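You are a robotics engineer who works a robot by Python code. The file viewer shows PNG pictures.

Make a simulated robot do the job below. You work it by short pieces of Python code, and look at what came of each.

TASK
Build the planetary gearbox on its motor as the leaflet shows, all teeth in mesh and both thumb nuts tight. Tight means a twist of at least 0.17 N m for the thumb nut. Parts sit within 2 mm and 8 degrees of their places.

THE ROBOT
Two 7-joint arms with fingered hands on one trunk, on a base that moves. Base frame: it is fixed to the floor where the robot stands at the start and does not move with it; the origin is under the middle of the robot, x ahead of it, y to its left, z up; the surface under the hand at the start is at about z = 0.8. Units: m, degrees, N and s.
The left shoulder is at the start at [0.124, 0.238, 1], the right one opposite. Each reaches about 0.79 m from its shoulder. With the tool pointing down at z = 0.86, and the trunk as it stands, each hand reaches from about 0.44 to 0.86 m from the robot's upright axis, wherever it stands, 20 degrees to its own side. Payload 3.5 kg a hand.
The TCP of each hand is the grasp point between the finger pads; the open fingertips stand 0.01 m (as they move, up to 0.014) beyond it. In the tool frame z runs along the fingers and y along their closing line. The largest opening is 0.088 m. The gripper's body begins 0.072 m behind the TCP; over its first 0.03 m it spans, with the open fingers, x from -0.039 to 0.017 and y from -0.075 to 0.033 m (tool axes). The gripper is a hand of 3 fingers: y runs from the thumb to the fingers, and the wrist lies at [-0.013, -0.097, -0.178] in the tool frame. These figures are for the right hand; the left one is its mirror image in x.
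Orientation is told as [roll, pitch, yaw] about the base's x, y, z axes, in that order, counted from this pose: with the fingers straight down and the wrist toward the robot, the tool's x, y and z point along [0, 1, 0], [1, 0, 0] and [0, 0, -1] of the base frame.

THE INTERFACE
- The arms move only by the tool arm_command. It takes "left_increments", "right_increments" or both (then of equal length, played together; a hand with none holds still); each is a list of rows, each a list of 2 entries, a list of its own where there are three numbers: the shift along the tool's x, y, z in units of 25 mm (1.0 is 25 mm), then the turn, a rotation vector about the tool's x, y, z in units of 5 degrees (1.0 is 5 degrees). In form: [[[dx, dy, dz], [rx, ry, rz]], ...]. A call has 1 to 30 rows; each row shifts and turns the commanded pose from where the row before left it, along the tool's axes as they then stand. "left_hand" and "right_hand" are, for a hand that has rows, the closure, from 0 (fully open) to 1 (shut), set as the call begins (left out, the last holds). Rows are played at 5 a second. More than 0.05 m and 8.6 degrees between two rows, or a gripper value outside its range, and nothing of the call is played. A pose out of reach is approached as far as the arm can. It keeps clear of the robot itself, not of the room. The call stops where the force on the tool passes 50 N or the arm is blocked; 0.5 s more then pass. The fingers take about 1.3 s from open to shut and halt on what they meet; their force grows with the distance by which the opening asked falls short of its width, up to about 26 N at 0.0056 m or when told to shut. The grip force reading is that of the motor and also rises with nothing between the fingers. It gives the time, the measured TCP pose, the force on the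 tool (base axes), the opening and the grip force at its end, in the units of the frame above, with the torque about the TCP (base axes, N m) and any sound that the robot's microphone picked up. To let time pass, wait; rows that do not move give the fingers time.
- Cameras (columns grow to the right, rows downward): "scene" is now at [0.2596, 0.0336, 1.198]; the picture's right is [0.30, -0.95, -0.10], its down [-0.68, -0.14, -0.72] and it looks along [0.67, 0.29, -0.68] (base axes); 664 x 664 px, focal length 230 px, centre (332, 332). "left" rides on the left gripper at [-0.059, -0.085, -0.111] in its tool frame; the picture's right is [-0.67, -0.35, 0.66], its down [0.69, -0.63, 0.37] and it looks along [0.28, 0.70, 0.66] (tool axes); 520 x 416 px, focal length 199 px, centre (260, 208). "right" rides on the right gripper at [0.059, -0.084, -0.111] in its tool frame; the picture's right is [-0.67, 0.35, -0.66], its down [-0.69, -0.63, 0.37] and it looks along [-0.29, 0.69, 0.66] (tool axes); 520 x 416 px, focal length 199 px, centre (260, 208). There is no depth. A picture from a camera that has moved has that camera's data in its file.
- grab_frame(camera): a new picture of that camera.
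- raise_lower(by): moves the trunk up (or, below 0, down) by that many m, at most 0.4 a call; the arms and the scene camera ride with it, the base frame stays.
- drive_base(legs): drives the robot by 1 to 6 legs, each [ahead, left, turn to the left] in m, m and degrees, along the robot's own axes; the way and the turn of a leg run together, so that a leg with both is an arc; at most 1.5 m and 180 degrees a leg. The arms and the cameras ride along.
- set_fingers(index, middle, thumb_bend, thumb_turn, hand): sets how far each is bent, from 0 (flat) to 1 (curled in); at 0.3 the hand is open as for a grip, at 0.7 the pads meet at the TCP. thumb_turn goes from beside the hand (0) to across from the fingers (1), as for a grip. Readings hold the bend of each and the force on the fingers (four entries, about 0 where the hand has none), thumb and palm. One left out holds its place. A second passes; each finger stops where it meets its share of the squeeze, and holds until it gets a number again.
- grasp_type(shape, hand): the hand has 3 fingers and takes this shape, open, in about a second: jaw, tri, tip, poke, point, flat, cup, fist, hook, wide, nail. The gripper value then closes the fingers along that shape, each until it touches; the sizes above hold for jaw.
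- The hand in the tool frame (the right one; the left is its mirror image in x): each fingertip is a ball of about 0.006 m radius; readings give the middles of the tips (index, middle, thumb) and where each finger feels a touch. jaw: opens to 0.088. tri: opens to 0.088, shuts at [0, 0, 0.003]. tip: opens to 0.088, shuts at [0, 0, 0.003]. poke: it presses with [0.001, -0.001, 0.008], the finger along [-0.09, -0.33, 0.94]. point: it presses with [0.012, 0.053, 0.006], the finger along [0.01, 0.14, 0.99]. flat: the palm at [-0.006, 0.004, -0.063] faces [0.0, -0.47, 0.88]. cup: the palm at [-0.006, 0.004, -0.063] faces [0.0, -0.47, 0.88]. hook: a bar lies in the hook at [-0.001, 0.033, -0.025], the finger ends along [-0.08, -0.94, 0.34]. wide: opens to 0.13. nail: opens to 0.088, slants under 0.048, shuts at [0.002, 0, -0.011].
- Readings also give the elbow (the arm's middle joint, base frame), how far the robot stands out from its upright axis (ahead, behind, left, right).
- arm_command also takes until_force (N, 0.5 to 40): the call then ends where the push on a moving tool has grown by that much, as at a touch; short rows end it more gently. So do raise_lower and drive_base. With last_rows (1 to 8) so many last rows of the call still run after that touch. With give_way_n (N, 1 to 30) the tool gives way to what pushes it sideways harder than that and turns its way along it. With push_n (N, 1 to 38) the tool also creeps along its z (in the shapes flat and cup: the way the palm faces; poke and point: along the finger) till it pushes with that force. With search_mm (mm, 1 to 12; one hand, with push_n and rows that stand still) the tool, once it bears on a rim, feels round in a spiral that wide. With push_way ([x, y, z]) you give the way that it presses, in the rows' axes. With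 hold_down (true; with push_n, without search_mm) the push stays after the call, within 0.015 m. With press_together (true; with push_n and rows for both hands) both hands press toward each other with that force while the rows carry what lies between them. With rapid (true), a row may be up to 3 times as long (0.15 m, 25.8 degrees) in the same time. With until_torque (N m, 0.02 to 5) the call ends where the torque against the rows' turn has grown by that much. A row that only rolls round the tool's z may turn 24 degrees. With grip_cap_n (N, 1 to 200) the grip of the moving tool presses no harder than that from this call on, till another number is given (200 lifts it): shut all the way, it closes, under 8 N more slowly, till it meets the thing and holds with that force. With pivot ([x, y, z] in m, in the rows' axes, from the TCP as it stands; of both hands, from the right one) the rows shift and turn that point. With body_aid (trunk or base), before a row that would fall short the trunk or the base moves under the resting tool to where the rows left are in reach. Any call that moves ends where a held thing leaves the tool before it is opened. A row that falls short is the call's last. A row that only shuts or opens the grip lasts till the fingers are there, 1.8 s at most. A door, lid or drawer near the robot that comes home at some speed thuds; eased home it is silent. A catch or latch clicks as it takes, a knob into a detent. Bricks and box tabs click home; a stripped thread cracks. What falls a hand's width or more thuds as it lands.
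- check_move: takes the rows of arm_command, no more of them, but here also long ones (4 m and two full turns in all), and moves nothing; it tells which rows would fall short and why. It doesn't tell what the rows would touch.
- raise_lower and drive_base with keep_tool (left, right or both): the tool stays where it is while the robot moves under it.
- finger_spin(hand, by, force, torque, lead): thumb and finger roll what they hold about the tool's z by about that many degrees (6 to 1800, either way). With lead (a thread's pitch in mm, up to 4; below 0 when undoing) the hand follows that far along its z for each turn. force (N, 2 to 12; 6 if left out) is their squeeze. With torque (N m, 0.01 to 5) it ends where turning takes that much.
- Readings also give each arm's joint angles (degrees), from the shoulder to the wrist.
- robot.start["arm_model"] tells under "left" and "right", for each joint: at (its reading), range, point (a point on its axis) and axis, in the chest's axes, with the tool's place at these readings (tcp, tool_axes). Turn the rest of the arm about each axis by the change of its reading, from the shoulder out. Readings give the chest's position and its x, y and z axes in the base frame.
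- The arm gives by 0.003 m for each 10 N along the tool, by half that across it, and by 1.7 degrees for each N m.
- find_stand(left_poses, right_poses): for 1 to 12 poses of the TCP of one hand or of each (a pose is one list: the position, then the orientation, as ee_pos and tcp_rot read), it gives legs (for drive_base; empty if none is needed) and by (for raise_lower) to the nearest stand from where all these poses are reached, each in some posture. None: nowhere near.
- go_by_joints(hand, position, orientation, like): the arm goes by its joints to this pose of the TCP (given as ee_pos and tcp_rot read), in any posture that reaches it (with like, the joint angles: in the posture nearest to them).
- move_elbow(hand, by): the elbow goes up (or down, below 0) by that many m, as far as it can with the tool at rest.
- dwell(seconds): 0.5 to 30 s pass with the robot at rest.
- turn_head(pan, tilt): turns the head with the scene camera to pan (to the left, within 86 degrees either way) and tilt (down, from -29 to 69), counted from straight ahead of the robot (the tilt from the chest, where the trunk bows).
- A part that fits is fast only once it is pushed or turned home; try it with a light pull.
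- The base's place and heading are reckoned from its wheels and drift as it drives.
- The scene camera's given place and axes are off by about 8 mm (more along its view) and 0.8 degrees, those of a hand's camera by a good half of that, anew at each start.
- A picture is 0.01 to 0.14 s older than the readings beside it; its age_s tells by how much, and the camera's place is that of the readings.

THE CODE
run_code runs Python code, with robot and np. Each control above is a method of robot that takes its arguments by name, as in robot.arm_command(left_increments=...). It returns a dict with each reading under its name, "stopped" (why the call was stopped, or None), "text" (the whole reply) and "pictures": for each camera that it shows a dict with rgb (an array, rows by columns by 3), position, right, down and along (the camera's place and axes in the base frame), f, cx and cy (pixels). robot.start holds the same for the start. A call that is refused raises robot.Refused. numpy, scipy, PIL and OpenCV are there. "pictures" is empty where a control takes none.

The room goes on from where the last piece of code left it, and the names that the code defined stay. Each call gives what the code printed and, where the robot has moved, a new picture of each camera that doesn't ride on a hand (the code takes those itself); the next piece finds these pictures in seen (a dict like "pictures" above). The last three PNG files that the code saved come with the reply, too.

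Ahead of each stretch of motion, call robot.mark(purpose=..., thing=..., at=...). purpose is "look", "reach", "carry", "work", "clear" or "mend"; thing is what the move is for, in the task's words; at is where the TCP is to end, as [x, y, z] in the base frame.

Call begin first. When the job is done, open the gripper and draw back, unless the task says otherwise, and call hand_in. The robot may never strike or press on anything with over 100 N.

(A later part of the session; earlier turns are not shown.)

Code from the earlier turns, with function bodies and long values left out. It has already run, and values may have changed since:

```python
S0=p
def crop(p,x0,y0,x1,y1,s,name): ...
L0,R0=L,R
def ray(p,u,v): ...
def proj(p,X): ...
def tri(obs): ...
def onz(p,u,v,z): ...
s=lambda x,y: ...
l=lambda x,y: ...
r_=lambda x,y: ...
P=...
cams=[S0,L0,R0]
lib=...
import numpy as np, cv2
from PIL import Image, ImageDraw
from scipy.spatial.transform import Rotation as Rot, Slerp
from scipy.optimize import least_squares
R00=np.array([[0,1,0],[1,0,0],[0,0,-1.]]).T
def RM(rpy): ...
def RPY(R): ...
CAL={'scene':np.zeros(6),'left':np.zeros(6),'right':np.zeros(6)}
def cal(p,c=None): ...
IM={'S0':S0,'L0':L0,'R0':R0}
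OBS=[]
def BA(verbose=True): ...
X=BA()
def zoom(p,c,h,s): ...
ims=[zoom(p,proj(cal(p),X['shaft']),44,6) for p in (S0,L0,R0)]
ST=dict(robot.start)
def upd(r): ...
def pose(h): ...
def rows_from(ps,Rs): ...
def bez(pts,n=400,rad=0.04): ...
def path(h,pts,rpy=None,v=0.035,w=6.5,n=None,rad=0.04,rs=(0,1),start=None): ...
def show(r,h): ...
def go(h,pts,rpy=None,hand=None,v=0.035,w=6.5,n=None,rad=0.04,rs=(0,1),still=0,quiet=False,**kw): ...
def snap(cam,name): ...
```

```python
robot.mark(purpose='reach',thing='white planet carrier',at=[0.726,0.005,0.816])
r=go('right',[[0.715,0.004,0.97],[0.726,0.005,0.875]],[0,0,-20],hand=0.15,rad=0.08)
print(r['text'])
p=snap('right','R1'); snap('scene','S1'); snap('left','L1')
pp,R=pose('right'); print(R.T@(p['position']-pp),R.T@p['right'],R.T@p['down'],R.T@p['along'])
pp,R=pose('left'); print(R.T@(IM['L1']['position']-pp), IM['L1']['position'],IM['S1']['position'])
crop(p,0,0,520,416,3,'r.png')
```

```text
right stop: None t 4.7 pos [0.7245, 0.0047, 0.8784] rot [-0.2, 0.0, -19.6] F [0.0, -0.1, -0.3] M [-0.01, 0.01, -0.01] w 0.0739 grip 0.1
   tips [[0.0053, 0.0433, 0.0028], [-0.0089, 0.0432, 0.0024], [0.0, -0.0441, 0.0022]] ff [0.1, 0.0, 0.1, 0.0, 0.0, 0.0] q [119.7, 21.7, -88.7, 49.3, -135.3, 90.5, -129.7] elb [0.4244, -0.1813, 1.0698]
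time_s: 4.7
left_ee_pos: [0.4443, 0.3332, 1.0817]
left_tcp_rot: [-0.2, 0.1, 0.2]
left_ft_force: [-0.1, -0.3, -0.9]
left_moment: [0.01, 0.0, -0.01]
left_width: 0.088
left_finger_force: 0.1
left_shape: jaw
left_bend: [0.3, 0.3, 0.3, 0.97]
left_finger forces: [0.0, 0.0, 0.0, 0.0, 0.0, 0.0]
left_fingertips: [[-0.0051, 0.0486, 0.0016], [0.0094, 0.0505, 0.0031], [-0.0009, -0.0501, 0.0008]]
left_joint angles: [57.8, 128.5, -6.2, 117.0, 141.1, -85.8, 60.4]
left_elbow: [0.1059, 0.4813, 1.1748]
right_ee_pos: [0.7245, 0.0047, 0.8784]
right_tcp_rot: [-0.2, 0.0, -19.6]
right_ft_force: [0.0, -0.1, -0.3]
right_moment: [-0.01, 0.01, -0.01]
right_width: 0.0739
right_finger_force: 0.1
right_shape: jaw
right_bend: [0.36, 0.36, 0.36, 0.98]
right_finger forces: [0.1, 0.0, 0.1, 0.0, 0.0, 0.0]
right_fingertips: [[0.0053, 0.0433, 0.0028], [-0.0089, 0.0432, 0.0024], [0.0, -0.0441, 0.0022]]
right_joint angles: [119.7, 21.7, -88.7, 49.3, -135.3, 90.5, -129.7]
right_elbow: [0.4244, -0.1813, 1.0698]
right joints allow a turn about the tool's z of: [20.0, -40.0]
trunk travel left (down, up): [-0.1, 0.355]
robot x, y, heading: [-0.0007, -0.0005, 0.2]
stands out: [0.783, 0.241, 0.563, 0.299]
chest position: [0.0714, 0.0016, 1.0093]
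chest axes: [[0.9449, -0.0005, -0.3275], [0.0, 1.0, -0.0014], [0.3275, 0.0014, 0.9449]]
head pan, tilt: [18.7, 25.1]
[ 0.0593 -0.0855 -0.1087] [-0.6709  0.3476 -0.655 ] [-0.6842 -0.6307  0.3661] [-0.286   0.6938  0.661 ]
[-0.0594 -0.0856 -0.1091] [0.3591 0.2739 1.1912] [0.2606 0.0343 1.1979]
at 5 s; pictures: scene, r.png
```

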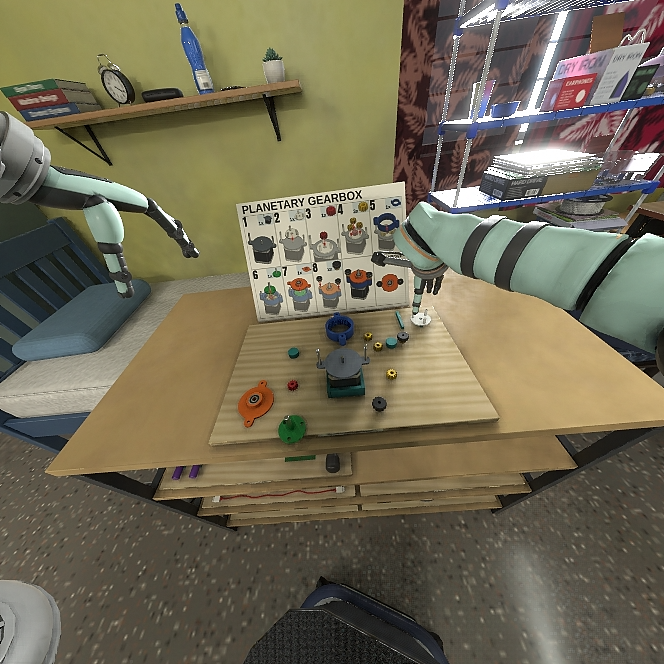

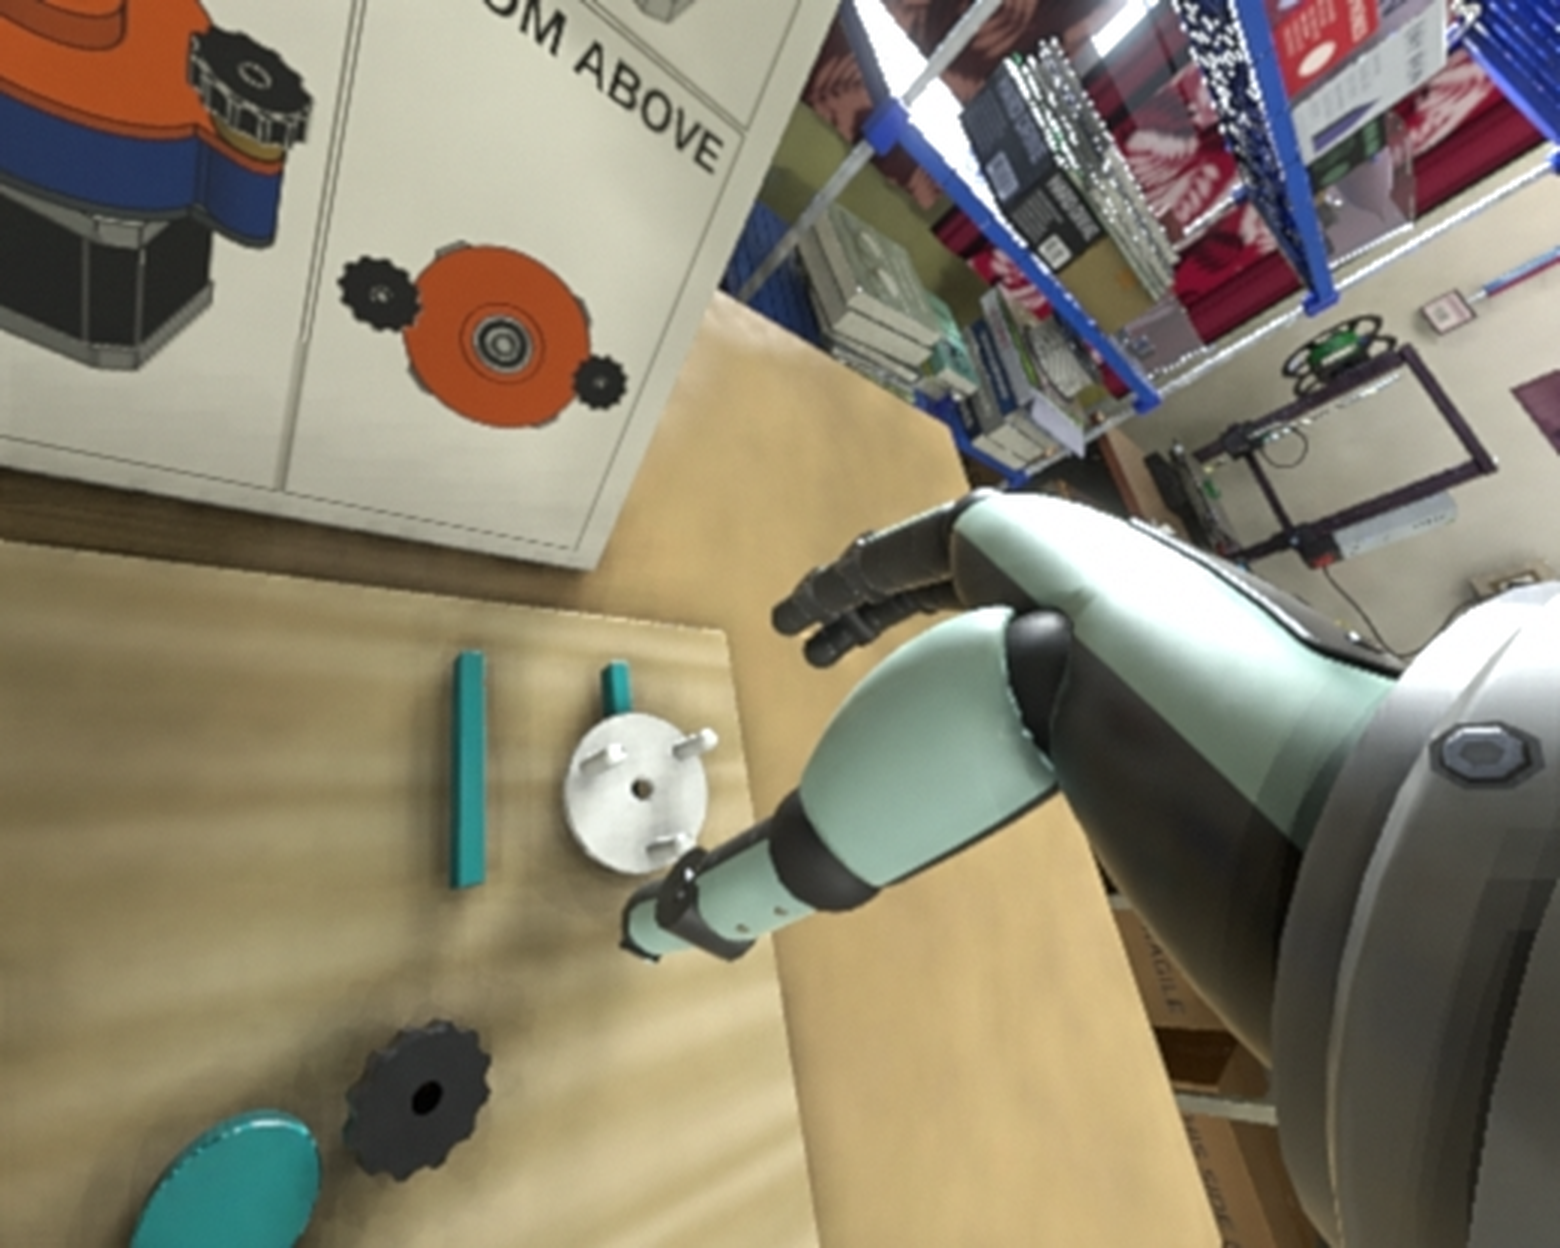

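```python
MT={'right':np.array([0.059,-0.0845,-0.111]),'left':np.array([-0.059,-0.0845,-0.111])}
def orth(M):
    U,_,Vt=np.linalg.svd(M); return U@Vt
_rm=np.array([[-0.6692,0.3492,-0.6559],[-0.6865,-0.6285,0.3657],[-0.2846,0.695,0.6603]]).T
RMT={'right':orth(_rm),'left':orth(np.array([[-0.6692,-0.3492,0.6559],[0.6865,-0.6285,0.3657],[0.2846,0.695,0.6603]]).T)}
def tcp_of(p):
    h=p['cam'];Rc=orth(np.stack([p['right'],p['down'],p['along']],1));R=Rc@RMT[h].T
    return p['position']-R@MT[h],R
def addobs(n,d,sc=1,off=(0,0),sig=0.4):
    global OBS
    for k,uv in d.items():
        OBS=[o for o in OBS if not(o[0]==n and o[1]==k)]
        OBS.append((n,k,np.array(off)+np.array(uv,float)/sc,sig))
addobs('R1',{'white':(641,789),'nut1':(427,1098)},3)
addobs('R1',{'leafBR':(596,571),'bFR':(725,629),'rod1a':(471,654),'rod2a':(619,664)},3,sig=0.8)
X=BA()
for k in ('white','nut1','rod1a','rod2a','bFR','shaft','studL','studR'): print(k,X[k])
def circ(c,r,n=72,R=np.eye(3)):
    a=np.linspace(0,2*np.pi,n,endpoint=False); return np.asarray(c)+(np.stack([np.cos(a),np.sin(a),0*a],1)*r)@R.T
def view(p,c,h,s,curves=(),pts=()):
    q=cal(p); uv=proj(q,c) if len(c)==3 else c
    x0=int(round(uv[0]-h));y0=int(round(uv[1]-h))
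    im=np.array(Image.fromarray(p['rgb']).crop((x0,y0,x0+2*h,y0+2*h)).resize((2*h*s,2*h*s),Image.BICUBIC))
    for cv in curves:
        for u in (proj(q,cv)-[x0,y0])*s: cv2.circle(im,(int(round(u[0])),int(round(u[1]))),1,(255,0,255),-1)
    for pt in pts:
        u=(proj(q,pt)-[x0,y0])*s; cv2.drawMarker(im,(int(round(u[0])),int(round(u[1]))),(0,255,0),cv2.MARKER_CROSS,9,1)
    print('view',p['cam'],'off',(x0,y0),'scale',s)
    return im
def save(ims,name): Image.fromarray(np.hstack(ims)).save(name)
pc,Rc=tcp_of(IM['R1']); print(pc,RPY(Rc))
tips=[pc+Rc@np.array(t) for t in ST['right_fingertips']]
save([view(IM['R1'],X['white'],70,9,[circ(X['white'],0.024)],[X['white']]+tips)],'w.png')
save([view(IM['S1'],X['white'],40,10,[circ(X['white'],0.024)],[X['white']]+tips),view(IM['L1'],X['white'],40,10,[circ(X['white'],0.024)],[X['white']]+tips)],'w2.png')
```

```text
scene [-0.6671 -1.2299  6.179 ] [ 0.067  -0.8141 -0.5512]
left [-0.062   0.6861 -1.2812] [ 0.225  0.104 -0.222]
right [ 0.6828 -0.9045  1.7889] [ 0.02   -0.2457  0.2989]
rms 0.5872448336858556
white [0.7209 0.0084 0.8219]
nut1 [0.6475 0.0417 0.8294]
rod1a [0.7432 0.0656 0.816 ]
rod2a [0.7604 0.0231 0.8136]
bFR [ 0.8012 -0.02    0.8043]
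shaft [0.5114 0.1361 0.8859]
studL [0.4968 0.1738 0.9091]
studR [0.5266 0.0977 0.9082]
[0.7234 0.0053 0.876 ] [ -0.1382   0.0321 -19.7685]
view right off (144, 193) scale 9
view scene off (381, 279) scale 10
view left off (358, 39) scale 10
at 5 s; pictures: w.png, w2.png
```

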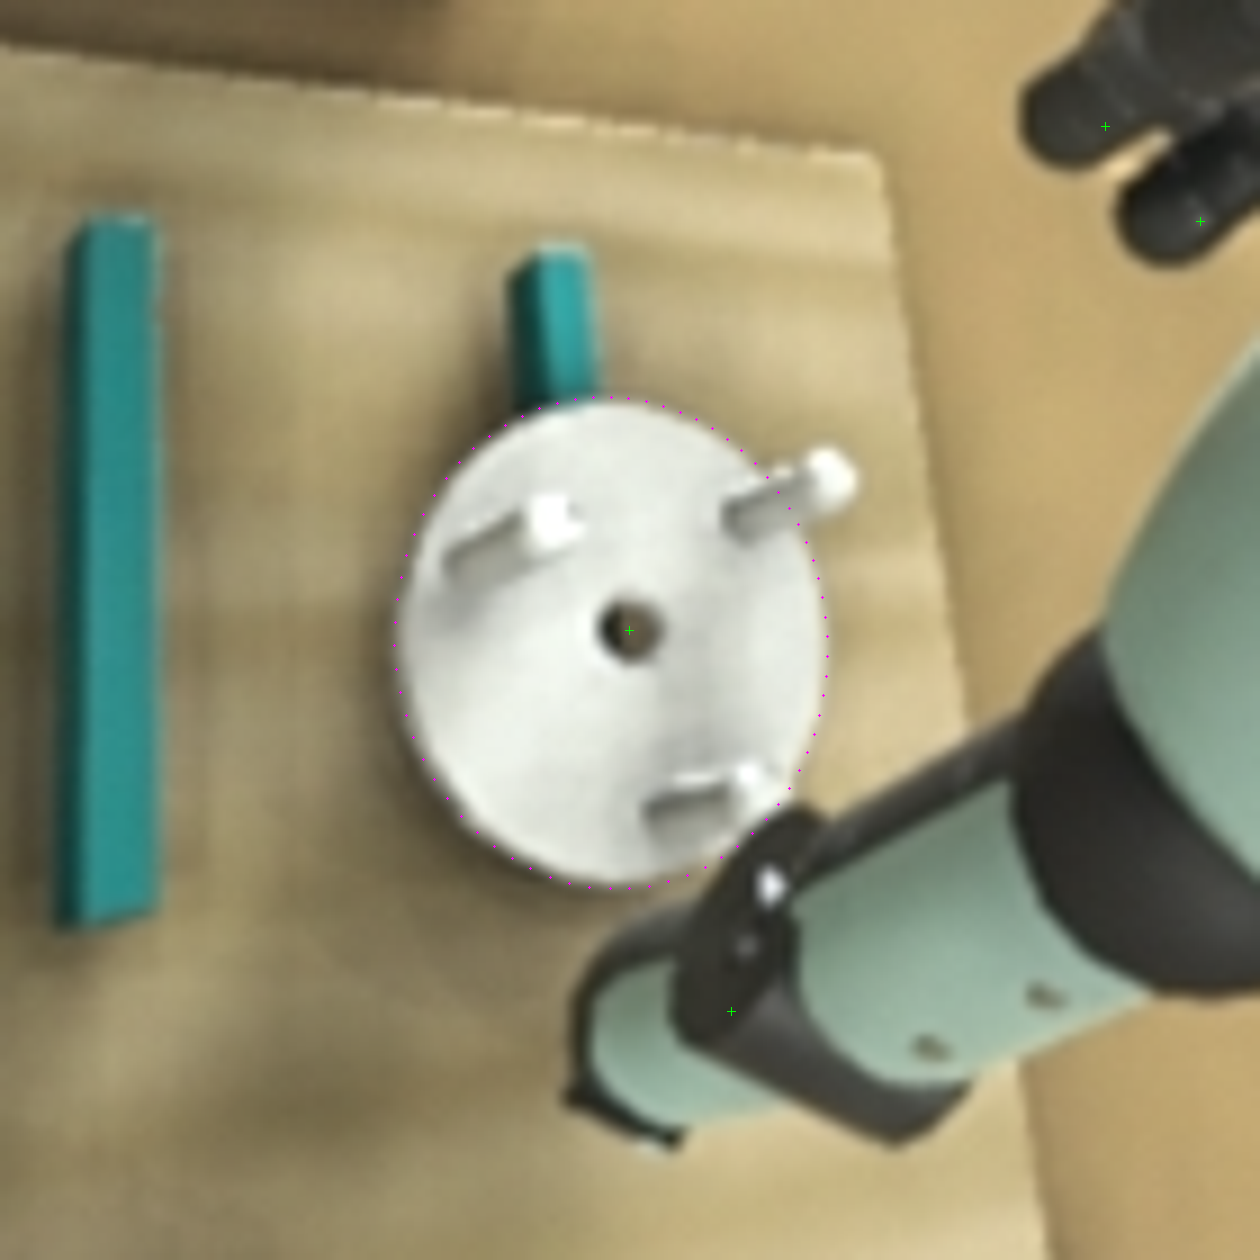

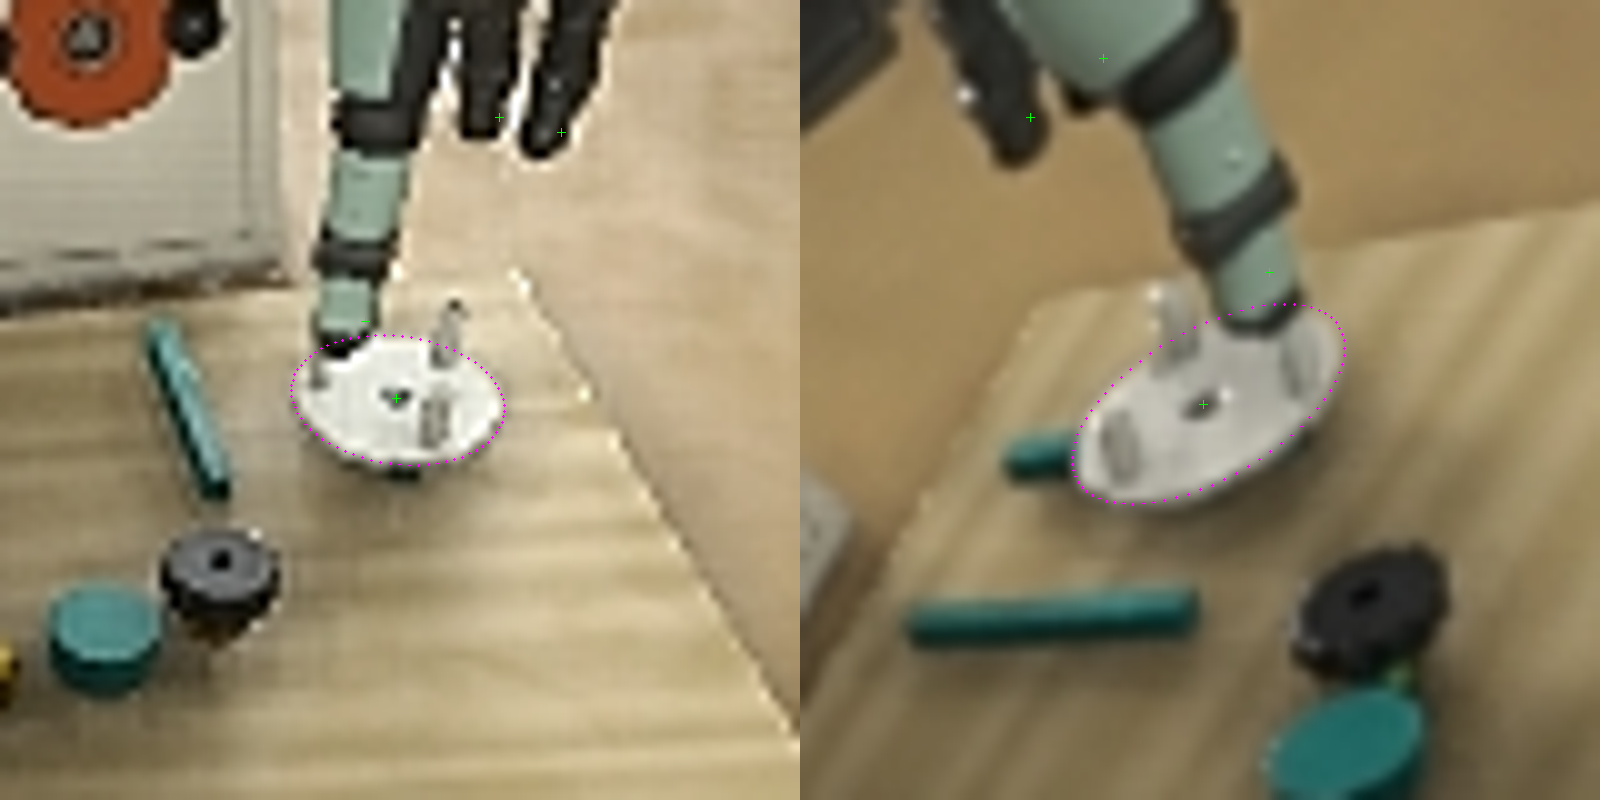

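```python
def K(p): return np.array([[p['f'],0,p['cx']],[0,p['f'],p['cy']],[0,0,1.]])
def Rc_(p): return np.stack([p['right'],p['down'],p['along']],1)
def gray(p):
    if 'g' not in p: p['g']=cv2.cvtColor(p['rgb'],cv2.COLOR_RGB2GRAY).astype(np.float32)
    return p['g']
PAIRS=[]   # (nameA,uvA,nameB,uvB,sig)
def plane_match(na,nb,O,U,V,ext,res,win=14,srch=9,thr=0.8,sig=0.35):
    # rectify both pictures on a plane and match patches
    us=np.arange(ext[0],ext[1],res);vs=np.arange(ext[2],ext[3],res)
    G=O+us[None,:,None]*U+vs[:,None,None]*V
    out=[]
    for n in (na,nb):
        q=cal(IM[n]);uv=proj(q,G).astype(np.float32);z=(G-q['position'])@q['along']
        g=gray(IM[n]);ok=(z>0.03)&(uv[...,0]>2)&(uv[...,1]>2)&(uv[...,0]<g.shape[1]-2)&(uv[...,1]<g.shape[0]-2)
        w=cv2.remap(g,uv[...,0]-.5,uv[...,1]-.5,cv2.INTER_CUBIC)
        out.append((q,cv2.GaussianBlur(w,(0,0),1.5),cv2.erode(ok.astype(np.uint8),np.ones((2*(win+srch)+1,)*2,np.uint8),borderValue=0)))
    (qa,wa,oa),(qb,wb,ob)=out
    m=oa&ob
    if m.sum()==0: return 0
    pts=cv2.goodFeaturesToTrack(wa,150,0.05,win,mask=m,blockSize=win)
    if pts is None: return 0
    c=0
    for x,y in pts.reshape(-1,2).astype(int):
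        T=wa[y-win:y+win+1,x-win:x+win+1];S=wb[y-win-srch:y+win+srch+1,x-win-srch:x+win+srch+1]
        M=cv2.matchTemplate(S,T,cv2.TM_CCOEFF_NORMED);_,mx,_,(i,j)=cv2.minMaxLoc(M)
        if mx<thr or i in(0,2*srch) or j in(0,2*srch): continue
        gx=(M[j,i+1]-M[j,i-1])/2;gy=(M[j+1,i]-M[j-1,i])/2
        H=np.array([[M[j,i+1]-2*mx+M[j,i-1],(M[j+1,i+1]-M[j+1,i-1]-M[j-1,i+1]+M[j-1,i-1])/4],[0,M[j+1,i]-2*mx+M[j-1,i]]]);H[1,0]=H[0,1]
        if np.linalg.eigvalsh(-H).min()<0.008: continue
        d=-np.linalg.solve(H,[gx,gy])+[i-srch,j-srch]
        Pa=G[y,x];Pb=Pa+d[0]*res*U+d[1]*res*V
        PAIRS.append((na,proj(qa,Pa),nb,proj(qb,Pb),sig));c+=1
    return c
def leafplane():
    O=X['leafBL'];U=X['leafBR']-O;Lw=np.linalg.norm(U);U=U/Lw;V=X['leafTR']-X['leafBR'];V=V-U*(V@U);Lh=np.linalg.norm(V);V=V/Lh
    return O,U,V,(-0.01,Lw+0.01,-0.01,Lh+0.01)
sift=cv2.SIFT_create(3000,contrastThreshold=0.02)
def feats(n):
    p=IM[n]
    if 'kp' not in p:
        g=cv2.resize(gray(p),None,fx=2,fy=2,interpolation=cv2.INTER_CUBIC).clip(0,255).astype(np.uint8)
        k,d=sift.detectAndCompute(g,None);p['kp']=(np.array([a.pt for a in k])+0.25)/2;p['ds']=d
    return p['kp'],p['ds']
def sift_match(na,nb,tol=2.0,sig=0.5):
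    ka,da=feats(na);kb,db=feats(nb);qa,qb=cal(IM[na]),cal(IM[nb]);c=0
    for m,m2 in cv2.BFMatcher().knnMatch(da,db,k=2):
        if m.distance>0.72*m2.distance: continue
        a,b=ka[m.queryIdx],kb[m.trainIdx]
        if IM[na]['cam']==IM[nb]['cam'] and np.linalg.norm(a-b)<3: continue
        Y=tri([(qa,a),(qb,b)])
        if (Y-qa['position'])@qa['along']<0.12 or (Y-qb['position'])@qb['along']<0.12: continue
        if max(np.linalg.norm(proj(qa,Y)-a),np.linalg.norm(proj(qb,Y)-b))>tol: continue
        PAIRS.append((na,a,nb,b,sig));c+=1
    return c
TIPS=[]  # (image, hand image giving pose, tip in tool frame, uv, sig)
EXTRA={'dz':0.0}
def BA2(verbose=True,use_tips=True):
    names=sorted({o[1] for o in OBS if sum(1 for q in OBS if q[1]==o[1])>1});idx={n:i for i,n in enumerate(names)}
    fr=sorted(IM);fi={n:i for i,n in enumerate(fr)};cn=['scene','left','right']
    F=[];T=[];UV=[];SG=[]
    for o in OBS:
        if o[1] in idx: F.append(fi[o[0]]);T.append(idx[o[1]]);UV.append(o[2]);SG.append(o[3])
    nt=len(names);nm=len(F)
    for a,ua,b,ub,sg in PAIRS:
        F+=[fi[a],fi[b]];T+=[nt,nt];UV+=[ua,ub];SG+=[sg,sg];nt+=1
    F=np.array(F);T=np.array(T);UV=np.array(UV);SG=np.array(SG)
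    Rg=np.array([orth(Rc_(IM[n])) for n in fr]);Pg=np.array([IM[n]['position'] for n in fr]);ci=np.array([cn.index(IM[n]['cam']) for n in fr])
    ff=np.array([IM[n]['f'] for n in fr]);cc=np.array([[IM[n]['cx'],IM[n]['cy']] for n in fr])
    dc=np.c_[(UV-cc[F])/ff[F,None],np.ones(len(F))];dc/=np.linalg.norm(dc,axis=1)[:,None]
    tp=[(fi[t[0]],)+tcp_of(IM[t[1]])+(np.array(t[2]),np.array(t[3]),t[4]) for t in TIPS] if use_tips else []
    def f(x,full=False):
        c=x[:18].reshape(3,6)[ci];R=Rg@Rot.from_rotvec(c[:,3:]).as_matrix();Pp=Pg+np.einsum('nij,nj->ni',Rg,c[:,:3])
        d=np.einsum('nij,nj->ni',R[F],dc);M0=np.eye(3)-d[:,:,None]*d[:,None,:];w=1/SG**2
        for it in range(2):
            M=M0*w[:,None,None];A=np.zeros((nt,3,3));b=np.zeros((nt,3));np.add.at(A,T,M);np.add.at(b,T,np.einsum('nij,nj->ni',M,Pp[F]))
            Y=np.linalg.solve(A+1e-9*np.eye(3),b[...,None])[...,0];w=1/(SG**2*((Y[T]-Pp[F])**2).sum(1))
        e=np.einsum('nji,nj->ni',R[F],Y[T]-Pp[F]);res=(cc[F]+ff[F,None]*e[:,:2]/e[:,2:]-UV)
        rt=[]
        for k,pc,Rt,t,uv,sg in tp:
            e=R[k].T@(pc+Rt@(t+[0,0,x[18]])-Pp[k]);rt.append((cc[k]+ff[k]*e[:2]/e[2]-uv)/sg)
        if full: return Y,res,rt
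        pr=[x[0:3]/np.array([.005,.005,.008]),x[3:6]/np.radians(.5),x[6:9]/.003,x[9:12]/np.radians(.3),x[12:15]/.003,x[15:18]/np.radians(.3),[x[18]/0.0015]]
        return np.concatenate([(res/SG[:,None]).ravel()]+rt+pr)
    so=least_squares(f,np.r_[np.concatenate([CAL[c] for c in cn]),EXTRA['dz']],x_scale=.001,loss='soft_l1',f_scale=1.2,diff_step=None)
    for i,c in enumerate(cn): CAL[c]=so.x[6*i:6*i+6]
    EXTRA['dz']=so.x[18]
    Y,res,rt=f(so.x,True)
    if verbose:
        sd=np.sqrt(np.diag(np.linalg.inv(so.jac.T@so.jac)))
        for i,c in enumerate(cn): print(c,np.round(CAL[c][:3]*1000,1),np.round(np.degrees(CAL[c][3:]),2),'sd',np.round(sd[6*i:6*i+3]*1000,1),np.round(np.degrees(sd[6*i+3:6*i+6]),2))
        print('dz',so.x[18],'named rms',np.sqrt((res[:nm]**2).mean()),'pairs',len(PAIRS),np.sqrt((res[nm:]**2).mean()) if PAIRS else 0,'tips',np.round(np.array(rt).ravel(),1))
    EXTRA['res']=[(fr[F[i]],names[T[i]],res[i]) for i in range(nm)]
    return {n:Y[i] for n,i in idx.items()}
O,U,V,ext=leafplane()
for a,b in (('S0','L0'),('S0','R0'),('L0','R0'),('R0','R1'),('S0','R1')):
    print(a,b,plane_match(a,b,O,U,V,ext,0.001),sift_match(a,b))
X=BA2()
tR=ST['right_fingertips']
TIPS=[('R1','R1',tR[0],(144+1072/9,193+118/9),0.5),('R1','R1',tR[1],(144+1168/9,193+213/9),0.5),
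('S1','R1',tR[1],(381+54.1,279+13.8),0.5),('S1','R1',tR[0],(381+47.9,279+11.8),0.5),('L1','R1',tR[0],(358+21.5,39+13.6),0.7)]
X=BA2()
for k in ('white','nut1','rod1a','rod2a','bFR','shaft','studL','studR','leafBL','leafBR','yA','yB','yC','sun'): print(k,X[k])
```

```text
S0 L0 122 153
S0 R0 75 41
L0 R0 63 120
R0 R1 4 15
S0 R1 6 1
scene [0.7 0.9 5.5] [ 0.44 -0.89 -0.4 ] sd [2.1 2.2 2.3] [0.12 0.12 0.21]
left [-0.8  2.  -0.9] [ 0.54  0.16 -0.29] sd [2.1 2.5 2.4] [0.13 0.12 0.21]
right [ 2.4 -0.5  2.3] [ 0.11 -0.37  0.35] sd [2.3 2.  2.1] [0.1  0.12 0.19]
dz 0.0 named rms 0.35520304170046374 pairs 600 0.1433183584640308 tips []
scene [ 3.  -0.   5.6] [ 0.35 -0.85 -0.37] sd [1.2 1.3 1.6] [0.11 0.1  0.2 ]
left [ 0.1 -0.5 -0.5] [ 0.55  0.26 -0.26] sd [1.5 1.5 1.7] [0.11 0.11 0.2 ]
right [4.5 0.  3.9] [ 0.03 -0.4   0.33] sd [0.9 0.6 1.6] [0.08 0.08 0.18]
dz -1.6887478333781922e-05 named rms 0.3550687581056235 pairs 600 0.1435590607462878 tips [-0.2 -0.3  0.2  0.   0.5 -0.5  0.7  0.5  0.7  0.6]
white [0.721  0.0053 0.824 ]
nut1 [0.6483 0.0382 0.8309]
rod1a [0.7432 0.0622 0.8183]
rod2a [0.76   0.0201 0.8161]
bFR [ 0.7997 -0.0225  0.8076]
shaft [0.513  0.1332 0.886 ]
studL [0.4984 0.1713 0.9094]
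studR [0.5282 0.0947 0.9082]
leafBL [0.6501 0.4251 0.8057]
leafBR [0.7969 0.0353 0.8057]
yA [0.6392 0.1148 0.8242]
yB [0.6132 0.0868 0.8235]
yC [0.5468 0.0483 0.8238]
sun [0.4744 0.2287 0.8235]
at 5 s; pictures: none, as the robot has not moved
```

```python
CUR={}
def sync(h,name=None):
    p=robot.grab_frame(camera=h)['pictures'][h];p['cam']=h
    p['ST']={k:ST[k] for k in ST if k.startswith(h+'_')}
    if name: IM[name]=p
    CUR[h]=tcp_of(p); return p
def pose(h): return CUR[h]
CUR['right']=tcp_of(IM['R1']);CUR['left']=tcp_of(IM['L1'])
def go(h,pts,rpy=None,hand=None,v=0.035,w=6.5,n=None,rad=0.04,rs=(0,1),still=0,quiet=False,name=None,**kw):
    rows=(path(h,pts,rpy,v,w,n,rad,rs) if len(pts) else [])+[[[0,0,0],[0,0,0]]]*still
    return cmd(h,rows,hand,quiet,name,**kw)
def cmd(h,rows,hand=None,quiet=False,name=None,**kw):
    a={h+'_increments':rows}
    if hand is not None: a[h+'_hand']=hand
    r=upd(robot.arm_command(**a,**kw)); return after(r,h,quiet,name)
STD=('time_s','left_','right_','trunk travel','robot x','stands out','chest ','head pan')
def after(r,h,quiet=False,name=None):
    upd(r);sync(h,name)
    if not quiet:
        print(h,'t',r.get('time_s'),'stop:',r.get('stopped'),'| cam-tcp',CUR[h][0],np.round(RPY(CUR[h][1]),1),'read',r[h+'_ee_pos'],r[h+'_tcp_rot'])
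        print('   F',r[h+'_ft_force'],'M',r[h+'_moment'],'w',r[h+'_width'],'grip',r[h+'_finger_force'],'ff',r[h+'_finger forces'],'tips',r[h+'_fingertips'],'q',r[h+'_joint angles'])
        for ln in r['text'].split('\n'):
            if not ln.startswith(STD) or 'touch' in ln or 'mean' in ln: print('   >',ln)
    return r
r=go('right',[[0.7215,0.0062,0.843]],[0,0,-20],hand=0.22,v=0.015,name='R2')
snap('scene','S2');snap('left','L2')
pc,Rc=CUR['right'];tips=[pc+Rc@np.array(t) for t in ST['right_fingertips']]
save([view(IM['R2'],X['white'],70,9,[circ(X['white'],0.0235)],[X['white']]+tips)],'w.png')
save([view(IM['S2'],X['white'],40,10,[circ(X['white'],0.0235)],[X['white']]+tips),view(IM['L2'],X['white'],40,10,[circ(X['white'],0.0235)],[X['white']]+tips)],'w2.png')
```

```text
right t 5.7 stop: None | cam-tcp [0.7224 0.0066 0.8458] [  0.1  -0.4 -20.2] read [0.723, 0.0067, 0.8456] [0.0, -0.3, -20.2]
   F [0.4, -0.3, -0.4] M [0.02, 0.01, 0.0] w 0.0676 grip 0.2 ff [0.1, 0.0, 0.1, 0.0, 0.0, 0.0] tips [[0.0054, 0.04, 0.0035], [-0.0088, 0.0397, 0.0029], [-0.0007, -0.0395, 0.0036]] q [116.9, 21.2, -89.7, 51.0, -137.0, 88.2, -125.2]
   > right joints allow a turn about the tool's z of: [20.0, -50.0]
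view right off (164, 185) scale 9
view scene off (381, 279) scale 10
view left off (358, 40) scale 10
at 6 s; pictures: scene, w.png, w2.png
```

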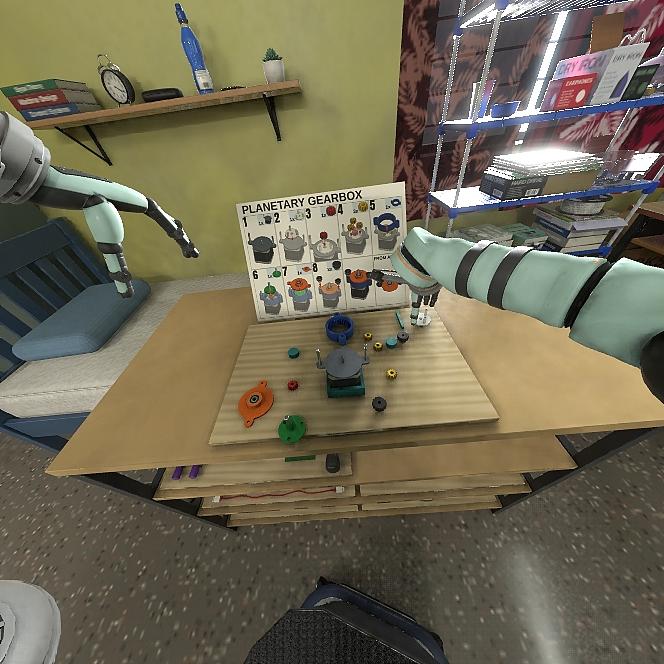

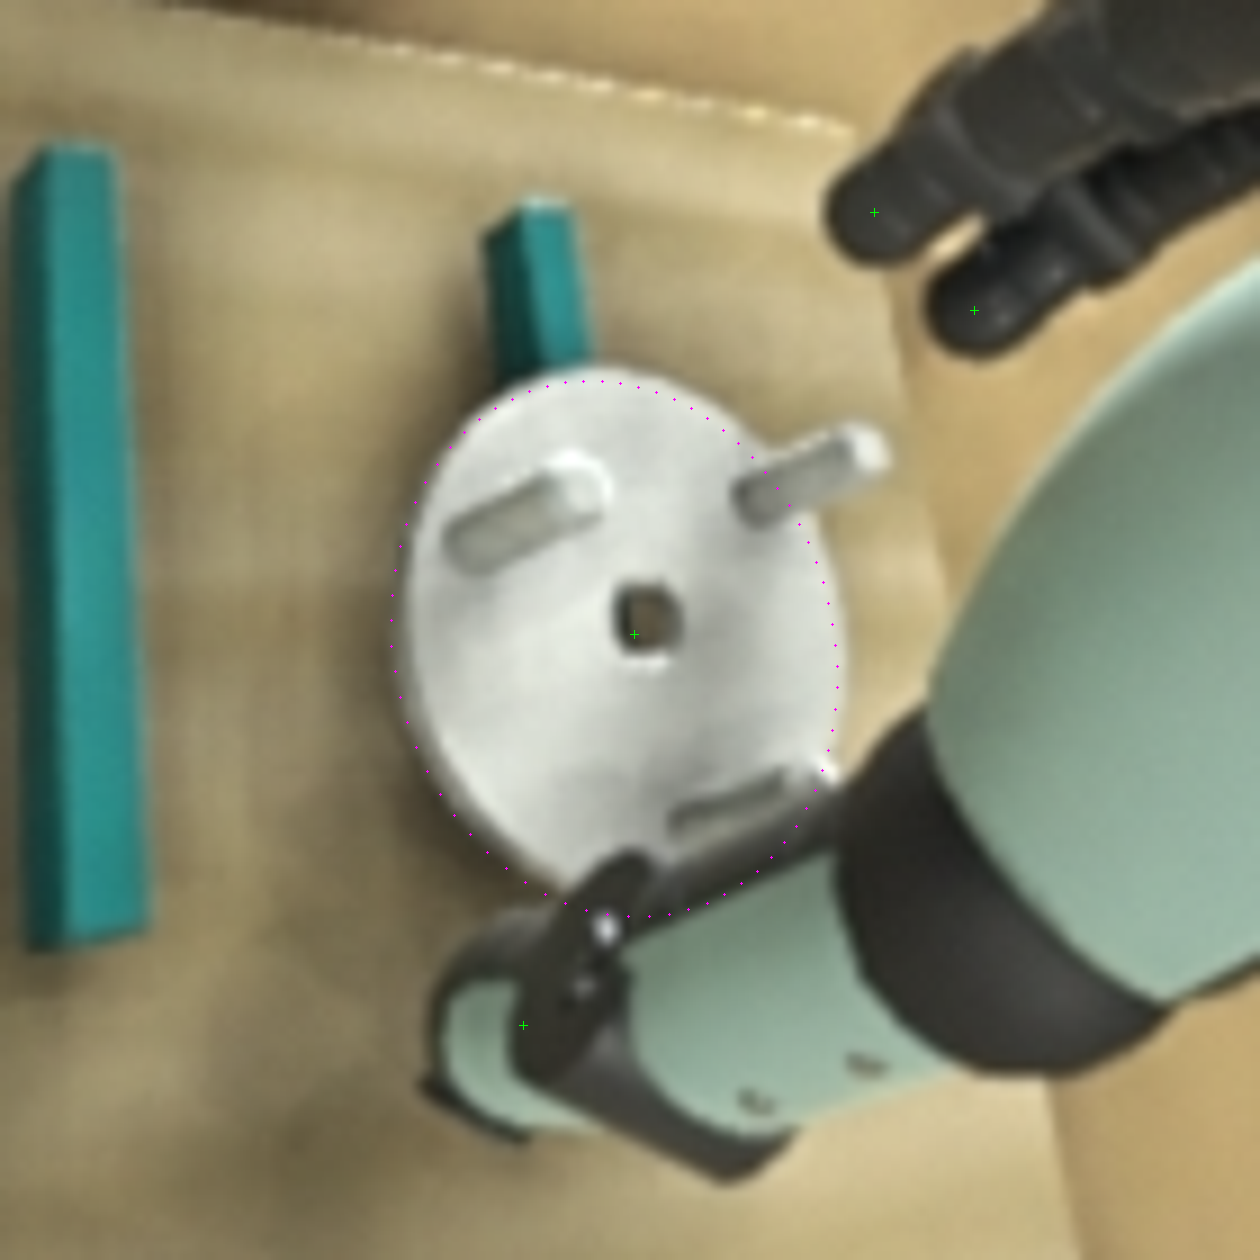

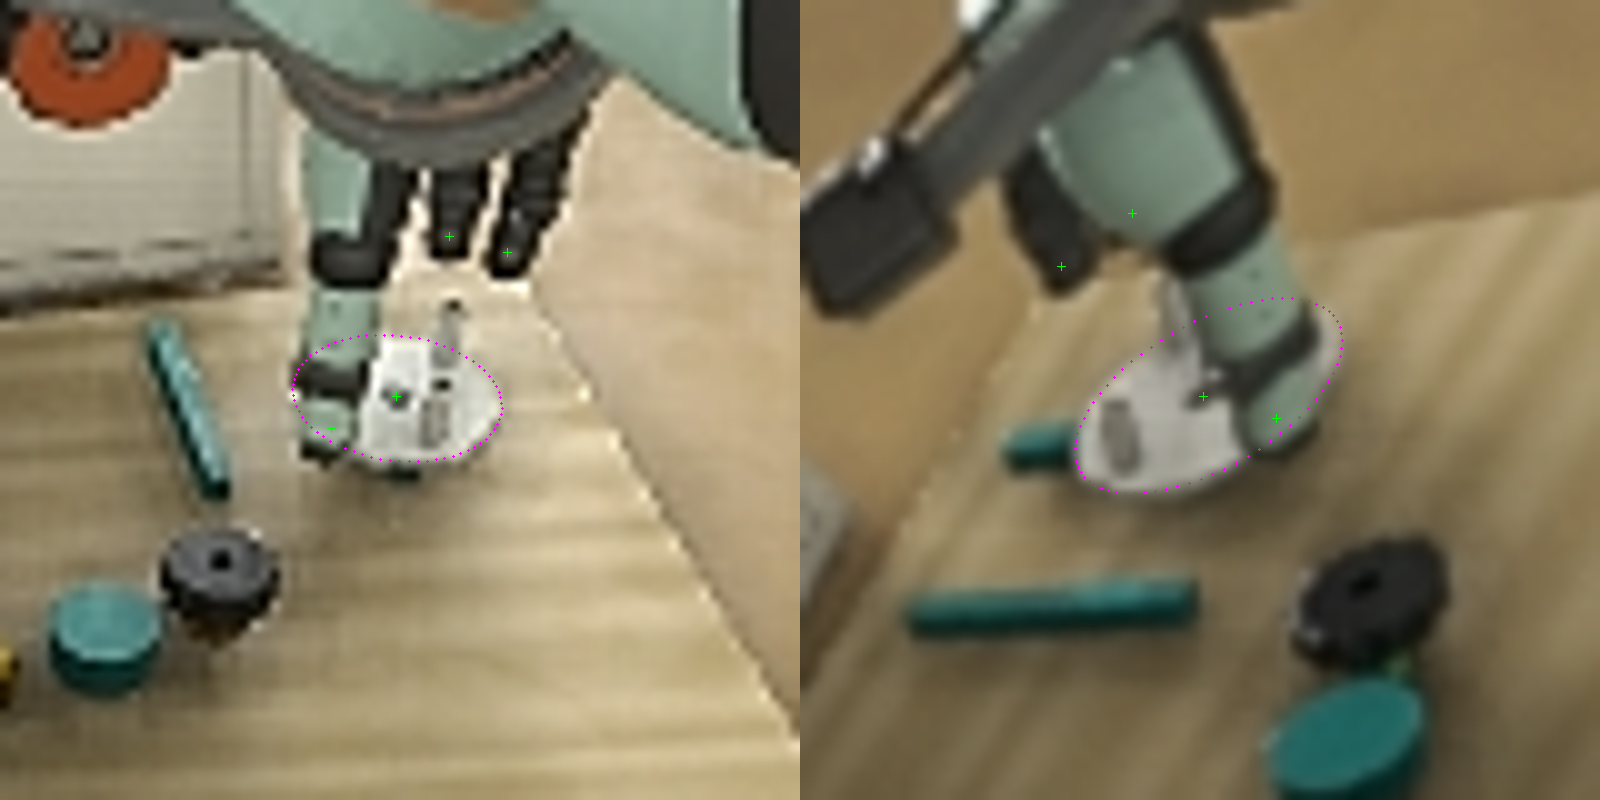

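```python
DP={}  # per-picture pose correction in the camera frame
def cal(p,c=None):
    c=CAL[p['cam']]+DP.get(id(p),np.zeros(6)) if c is None else c
    R=orth(Rc_(p));R2=R@Rot.from_rotvec(c[3:]).as_matrix()
    q={k:p[k] for k in ('f','cx','cy','cam')};q['position']=p['position']+R@c[:3];q['right'],q['down'],q['along']=R2.T
    return q
def tcp_true(p):
    d=DP.get(id(p),np.zeros(6));R=orth(Rc_(p));Rt=R@Rot.from_rotvec(d[3:]).as_matrix()@RMT[p['cam']].T
    return p['position']+R@d[:3]-Rt@MT[p['cam']],Rt
SP={'scene':(0.0004,0.05),'left':(0.0008,0.15),'right':(0.0008,0.15)}
def BA3(verbose=True,free=None):
    names=sorted({o[1] for o in OBS if sum(1 for q in OBS if q[1]==o[1])>1});idx={n:i for i,n in enumerate(names)}
    used={o[0] for o in OBS if o[1] in idx}|{p[0] for p in PAIRS}|{p[2] for p in PAIRS}|{t[0] for t in TIPS}|{t[1] for t in TIPS}
    fr=sorted(used);fi={n:i for i,n in enumerate(fr)};cn=['scene','left','right']
    F=[];T=[];UV=[];SG=[]
    for o in OBS:
        if o[1] in idx: F.append(fi[o[0]]);T.append(idx[o[1]]);UV.append(o[2]);SG.append(o[3])
    nt=len(names);nm=len(F)
    for a,ua,b,ub,sg in PAIRS:
        F+=[fi[a],fi[b]];T+=[nt,nt];UV+=[ua,ub];SG+=[sg,sg];nt+=1
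    F=np.array(F);T=np.array(T);UV=np.array(UV);SG=np.array(SG)
    Rg=np.array([orth(Rc_(IM[n])) for n in fr]);Pg=np.array([IM[n]['position'] for n in fr]);ci=np.array([cn.index(IM[n]['cam']) for n in fr])
    ff=np.array([IM[n]['f'] for n in fr]);cc=np.array([[IM[n]['cx'],IM[n]['cy']] for n in fr])
    sp=np.array([[SP[IM[n]['cam']][0]]*3+[np.radians(SP[IM[n]['cam']][1])]*3 for n in fr])
    dc=np.c_[(UV-cc[F])/ff[F,None],np.ones(len(F))];dc/=np.linalg.norm(dc,axis=1)[:,None]
    def f(x,full=False):
        D=x[19:].reshape(-1,6);c=x[:18].reshape(3,6)[ci]+D
        R=Rg@Rot.from_rotvec(c[:,3:]).as_matrix();Pp=Pg+np.einsum('nij,nj->ni',Rg,c[:,:3])
        d=np.einsum('nij,nj->ni',R[F],dc);M0=np.eye(3)-d[:,:,None]*d[:,None,:];w=1/SG**2;MP=np.einsum('nij,nj->ni',M0,Pp[F]);M9=M0.reshape(-1,9)
        for it in range(2):
            A=np.stack([np.bincount(T,M9[:,k]*w,nt) for k in range(9)],1).reshape(-1,3,3);b=np.stack([np.bincount(T,MP[:,k]*w,nt) for k in range(3)],1)
            Y=np.linalg.solve(A+1e-9*np.eye(3),b[...,None])[...,0];w=1/(SG**2*((Y[T]-Pp[F])**2).sum(1))
        e=np.einsum('nji,nj->ni',R[F],Y[T]-Pp[F]);res=(cc[F]+ff[F,None]*e[:,:2]/e[:,2:]-UV)
        rt=[];Rd=Rg@Rot.from_rotvec(D[:,3:]).as_matrix()
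        for a,b_,t,uv,sg in TIPS:
            k=fi[a];j=fi[b_];h=IM[b_]['cam'];Rt=Rd[j]@RMT[h].T;pc=Pg[j]+Rg[j]@D[j,:3]-Rt@MT[h]
            e=R[k].T@(pc+Rt@(np.array(t)+[0,0,x[18]])-Pp[k]);rt.append((cc[k]+ff[k]*e[:2]/e[2]-uv)/sg)
        if full: return Y,res,rt
        pr=[x[0:3]/np.array([.005,.005,.008]),x[3:6]/np.radians(.5),x[6:9]/.003,x[9:12]/np.radians(.3),x[12:15]/.003,x[15:18]/np.radians(.3),[x[18]/0.001],(D/sp).ravel()]
        rr=(res/SG[:,None]).ravel();rr=rr/(1+(rr/2)**2)**0.25
        return np.concatenate([rr]+rt+pr)
    x0=np.r_[np.concatenate([CAL[c] for c in cn]),EXTRA['dz'],np.concatenate([DP.get(id(IM[n]),np.zeros(6)) for n in fr])]
    so=least_squares(f,x0,x_scale=.001,max_nfev=12,ftol=1e-5)
    for i,c in enumerate(cn): CAL[c]=so.x[6*i:6*i+6]
    for i,n in enumerate(fr): DP[id(IM[n])]=so.x[19+6*i:25+6*i]
    EXTRA['dz']=so.x[18]
    Y,res,rt=f(so.x,True)
    if verbose:
        sd=np.sqrt(np.diag(np.linalg.inv(so.jac.T@so.jac)))
        for i,c in enumerate(cn): print(c,np.round(CAL[c][:3]*1000,1),np.round(np.degrees(CAL[c][3:]),2),'sd',np.round(sd[6*i:6*i+3]*1000,1),np.round(np.degrees(sd[6*i+3:6*i+6]),2))
        print('dz',round(so.x[18],4),'named rms',np.sqrt((res[:nm]**2).mean()),'pairs',len(PAIRS),np.sqrt((res[nm:]**2).mean()) if PAIRS else 0,'tips',np.round(np.array(rt).ravel(),1))
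        for i,n in enumerate(fr):
            D=DP[id(IM[n])]
            if verbose is True or n in verbose: print(' ',n,np.round(Rg[i]@D[:3]*1000,1),np.round(np.degrees(Rg[i]@D[3:]),2),(tcp_true(IM[n])[0] if IM[n]['cam']!='scene' else ''))
    EXTRA['res']=[(fr[F[i]],names[T[i]],res[i]) for i in range(nm)]
    return {n:Y[i] for n,i in idx.items()}
O,U,V,ext=leafplane()
print(plane_match('R1','R2',O,U,V,ext,0.0005,win=16,srch=12),sift_match('R1','R2',tol=3),sift_match('R0','R2',tol=3),plane_match('R0','R2',O,U,V,ext,0.001))
for a,b in (('S0','S1'),('S0','S2'),('L0','L1'),('L0','L2')):
    (dx,dy),_=cv2.phaseCorrelate(gray(IM[a])[:400,:330].copy(),gray(IM[b])[:400,:330].copy()); print(a,b,dx,dy,IM[b]['position']-IM[a]['position'])
addobs('R2',{'white':(647,619)},9,(164,185),0.3)
addobs('R1',{'white':(631,631)},9,(144,193),0.3)
tR=ST['right_fingertips']
TIPS+=[('R2','R2',tR[0],(164+877/9,185+215/9),0.5),('R2','R2',tR[1],(164+977/9,185+306/9),0.5)]
import time;t=time.time()
X=BA3();print(time.time()-t)
for k in ('white','nut1','rod1a','rod2a','bFR','shaft','studL','studR','leafBL','leafBR','yA','yB','yC','sun'): print(k,X[k])
```

```text
12 341 14 2
S0 S1 -0.23530785953917643 -0.19098253005230958 [ 0.001   0.0007 -0.0001]
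S0 S2 -0.26714800983990017 -0.21554901295041873 [ 0.001   0.0007 -0.0001]
L0 L1 -0.0764772664012412 -0.03788739970443089 [0.0004 0.0003 0.0002]
L0 L2 -0.05729588471248803 -0.0400850135373787 [0.0004 0.0004 0.0002]
scene [2.1 0.  5.2] [ 0.4  -0.8  -0.43] sd [1.5 1.4 1.7] [0.14 0.14 0.19]
left [-0.1  0.2 -1.1] [ 0.48  0.21 -0.25] sd [1.6 1.6 1.7] [0.16 0.16 0.2 ]
right [ 3.8 -0.   2.9] [ 0.   -0.27  0.24] sd [0.8 0.6 1.5] [0.16 0.16 0.19]
dz 0.0001 named rms 0.3507642710518714 pairs 969 0.22588486319763754 tips [ 0.2 -0.3  0.4  0.   0.3 -0.4  0.5  0.6  0.2 -0.1 -0.2 -0.7 -0.4  0.8]
  L0 [0.  0.1 0.1] [-0.1  -0.08 -0.02] [0.4431 0.3324 1.0798]
  L1 [-0.1 -0.1 -0. ] [-0.02  0.02 -0.04] [0.4431 0.3325 1.0797]
  R0 [0.  0.2 0.2] [ 0.11 -0.03  0.02] [ 0.4298 -0.0704  1.1226]
  R1 [0.2 0.1 0.6] [ 0.03 -0.02  0.02] [0.7237 0.0055 0.8766]
  R2 [-0.2 -0.3 -0.9] [-0.01  0.1  -0.03] [0.7219 0.0063 0.8448]
  S0 [ 0.   0.1 -0. ] [ 0.01 -0.01  0.02] 
  S1 [-0.  -0.1 -0. ] [-0.01  0.   -0.02] 
0.4570620059967041
white [0.7206 0.0059 0.8257]
nut1 [0.6479 0.0389 0.8319]
rod1a [0.7427 0.063  0.8195]
rod2a [0.7596 0.0208 0.8173]
bFR [ 0.7992 -0.0217  0.8089]
shaft [0.5124 0.1338 0.887 ]
studL [0.4978 0.1718 0.9103]
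studR [0.5277 0.0954 0.9092]
leafBL [0.6494 0.4254 0.8066]
leafBR [0.7964 0.0361 0.807 ]
yA [0.6386 0.1155 0.8254]
yB [0.6127 0.0874 0.8246]
yC [0.5464 0.0489 0.825 ]
sun [0.4739 0.2291 0.8244]
at 6 s; pictures: none, as the robot has not moved
```

```python
def rel(h,d,**kw):
    return go(h,[CUR[h][0]+np.array(d,float)],**kw)
r=rel('right',[-0.001,0.0005,-0.018],hand=0.3,v=0.008,until_force=4,name='R3')
snap('scene','S3')
pc,Rc=CUR['right'];tips=[pc+Rc@np.array(t) for t in ST['right_fingertips']]
save([view(IM['R3'],X['white'],70,9,[circ(X['white'],0.0235)],[X['white']]+tips)],'w.png')
```

```text
right t 6.9 stop: None | cam-tcp [0.7219 0.0051 0.8256] [  0.1  -0.2 -20.1] read [0.7224, 0.0052, 0.8257] [0.0, -0.3, -20.1]
   F [1.6, -0.3, 0.5] M [0.0, -0.01, -0.02] w 0.0612 grip 0.1 ff [0.0, 0.0, 0.0, 0.0, 0.1, 0.1] tips [[0.0047, 0.0375, 0.0038], [-0.0092, 0.0372, 0.0029], [0.0003, -0.0371, 0.0019]] q [115.2, 20.9, -90.2, 51.6, -137.7, 86.8, -123.3]
   > right joints allow a turn about the tool's z of: [20.0, -50.0]
view right off (180, 178) scale 9
at 7 s; pictures: scene, w.png
```

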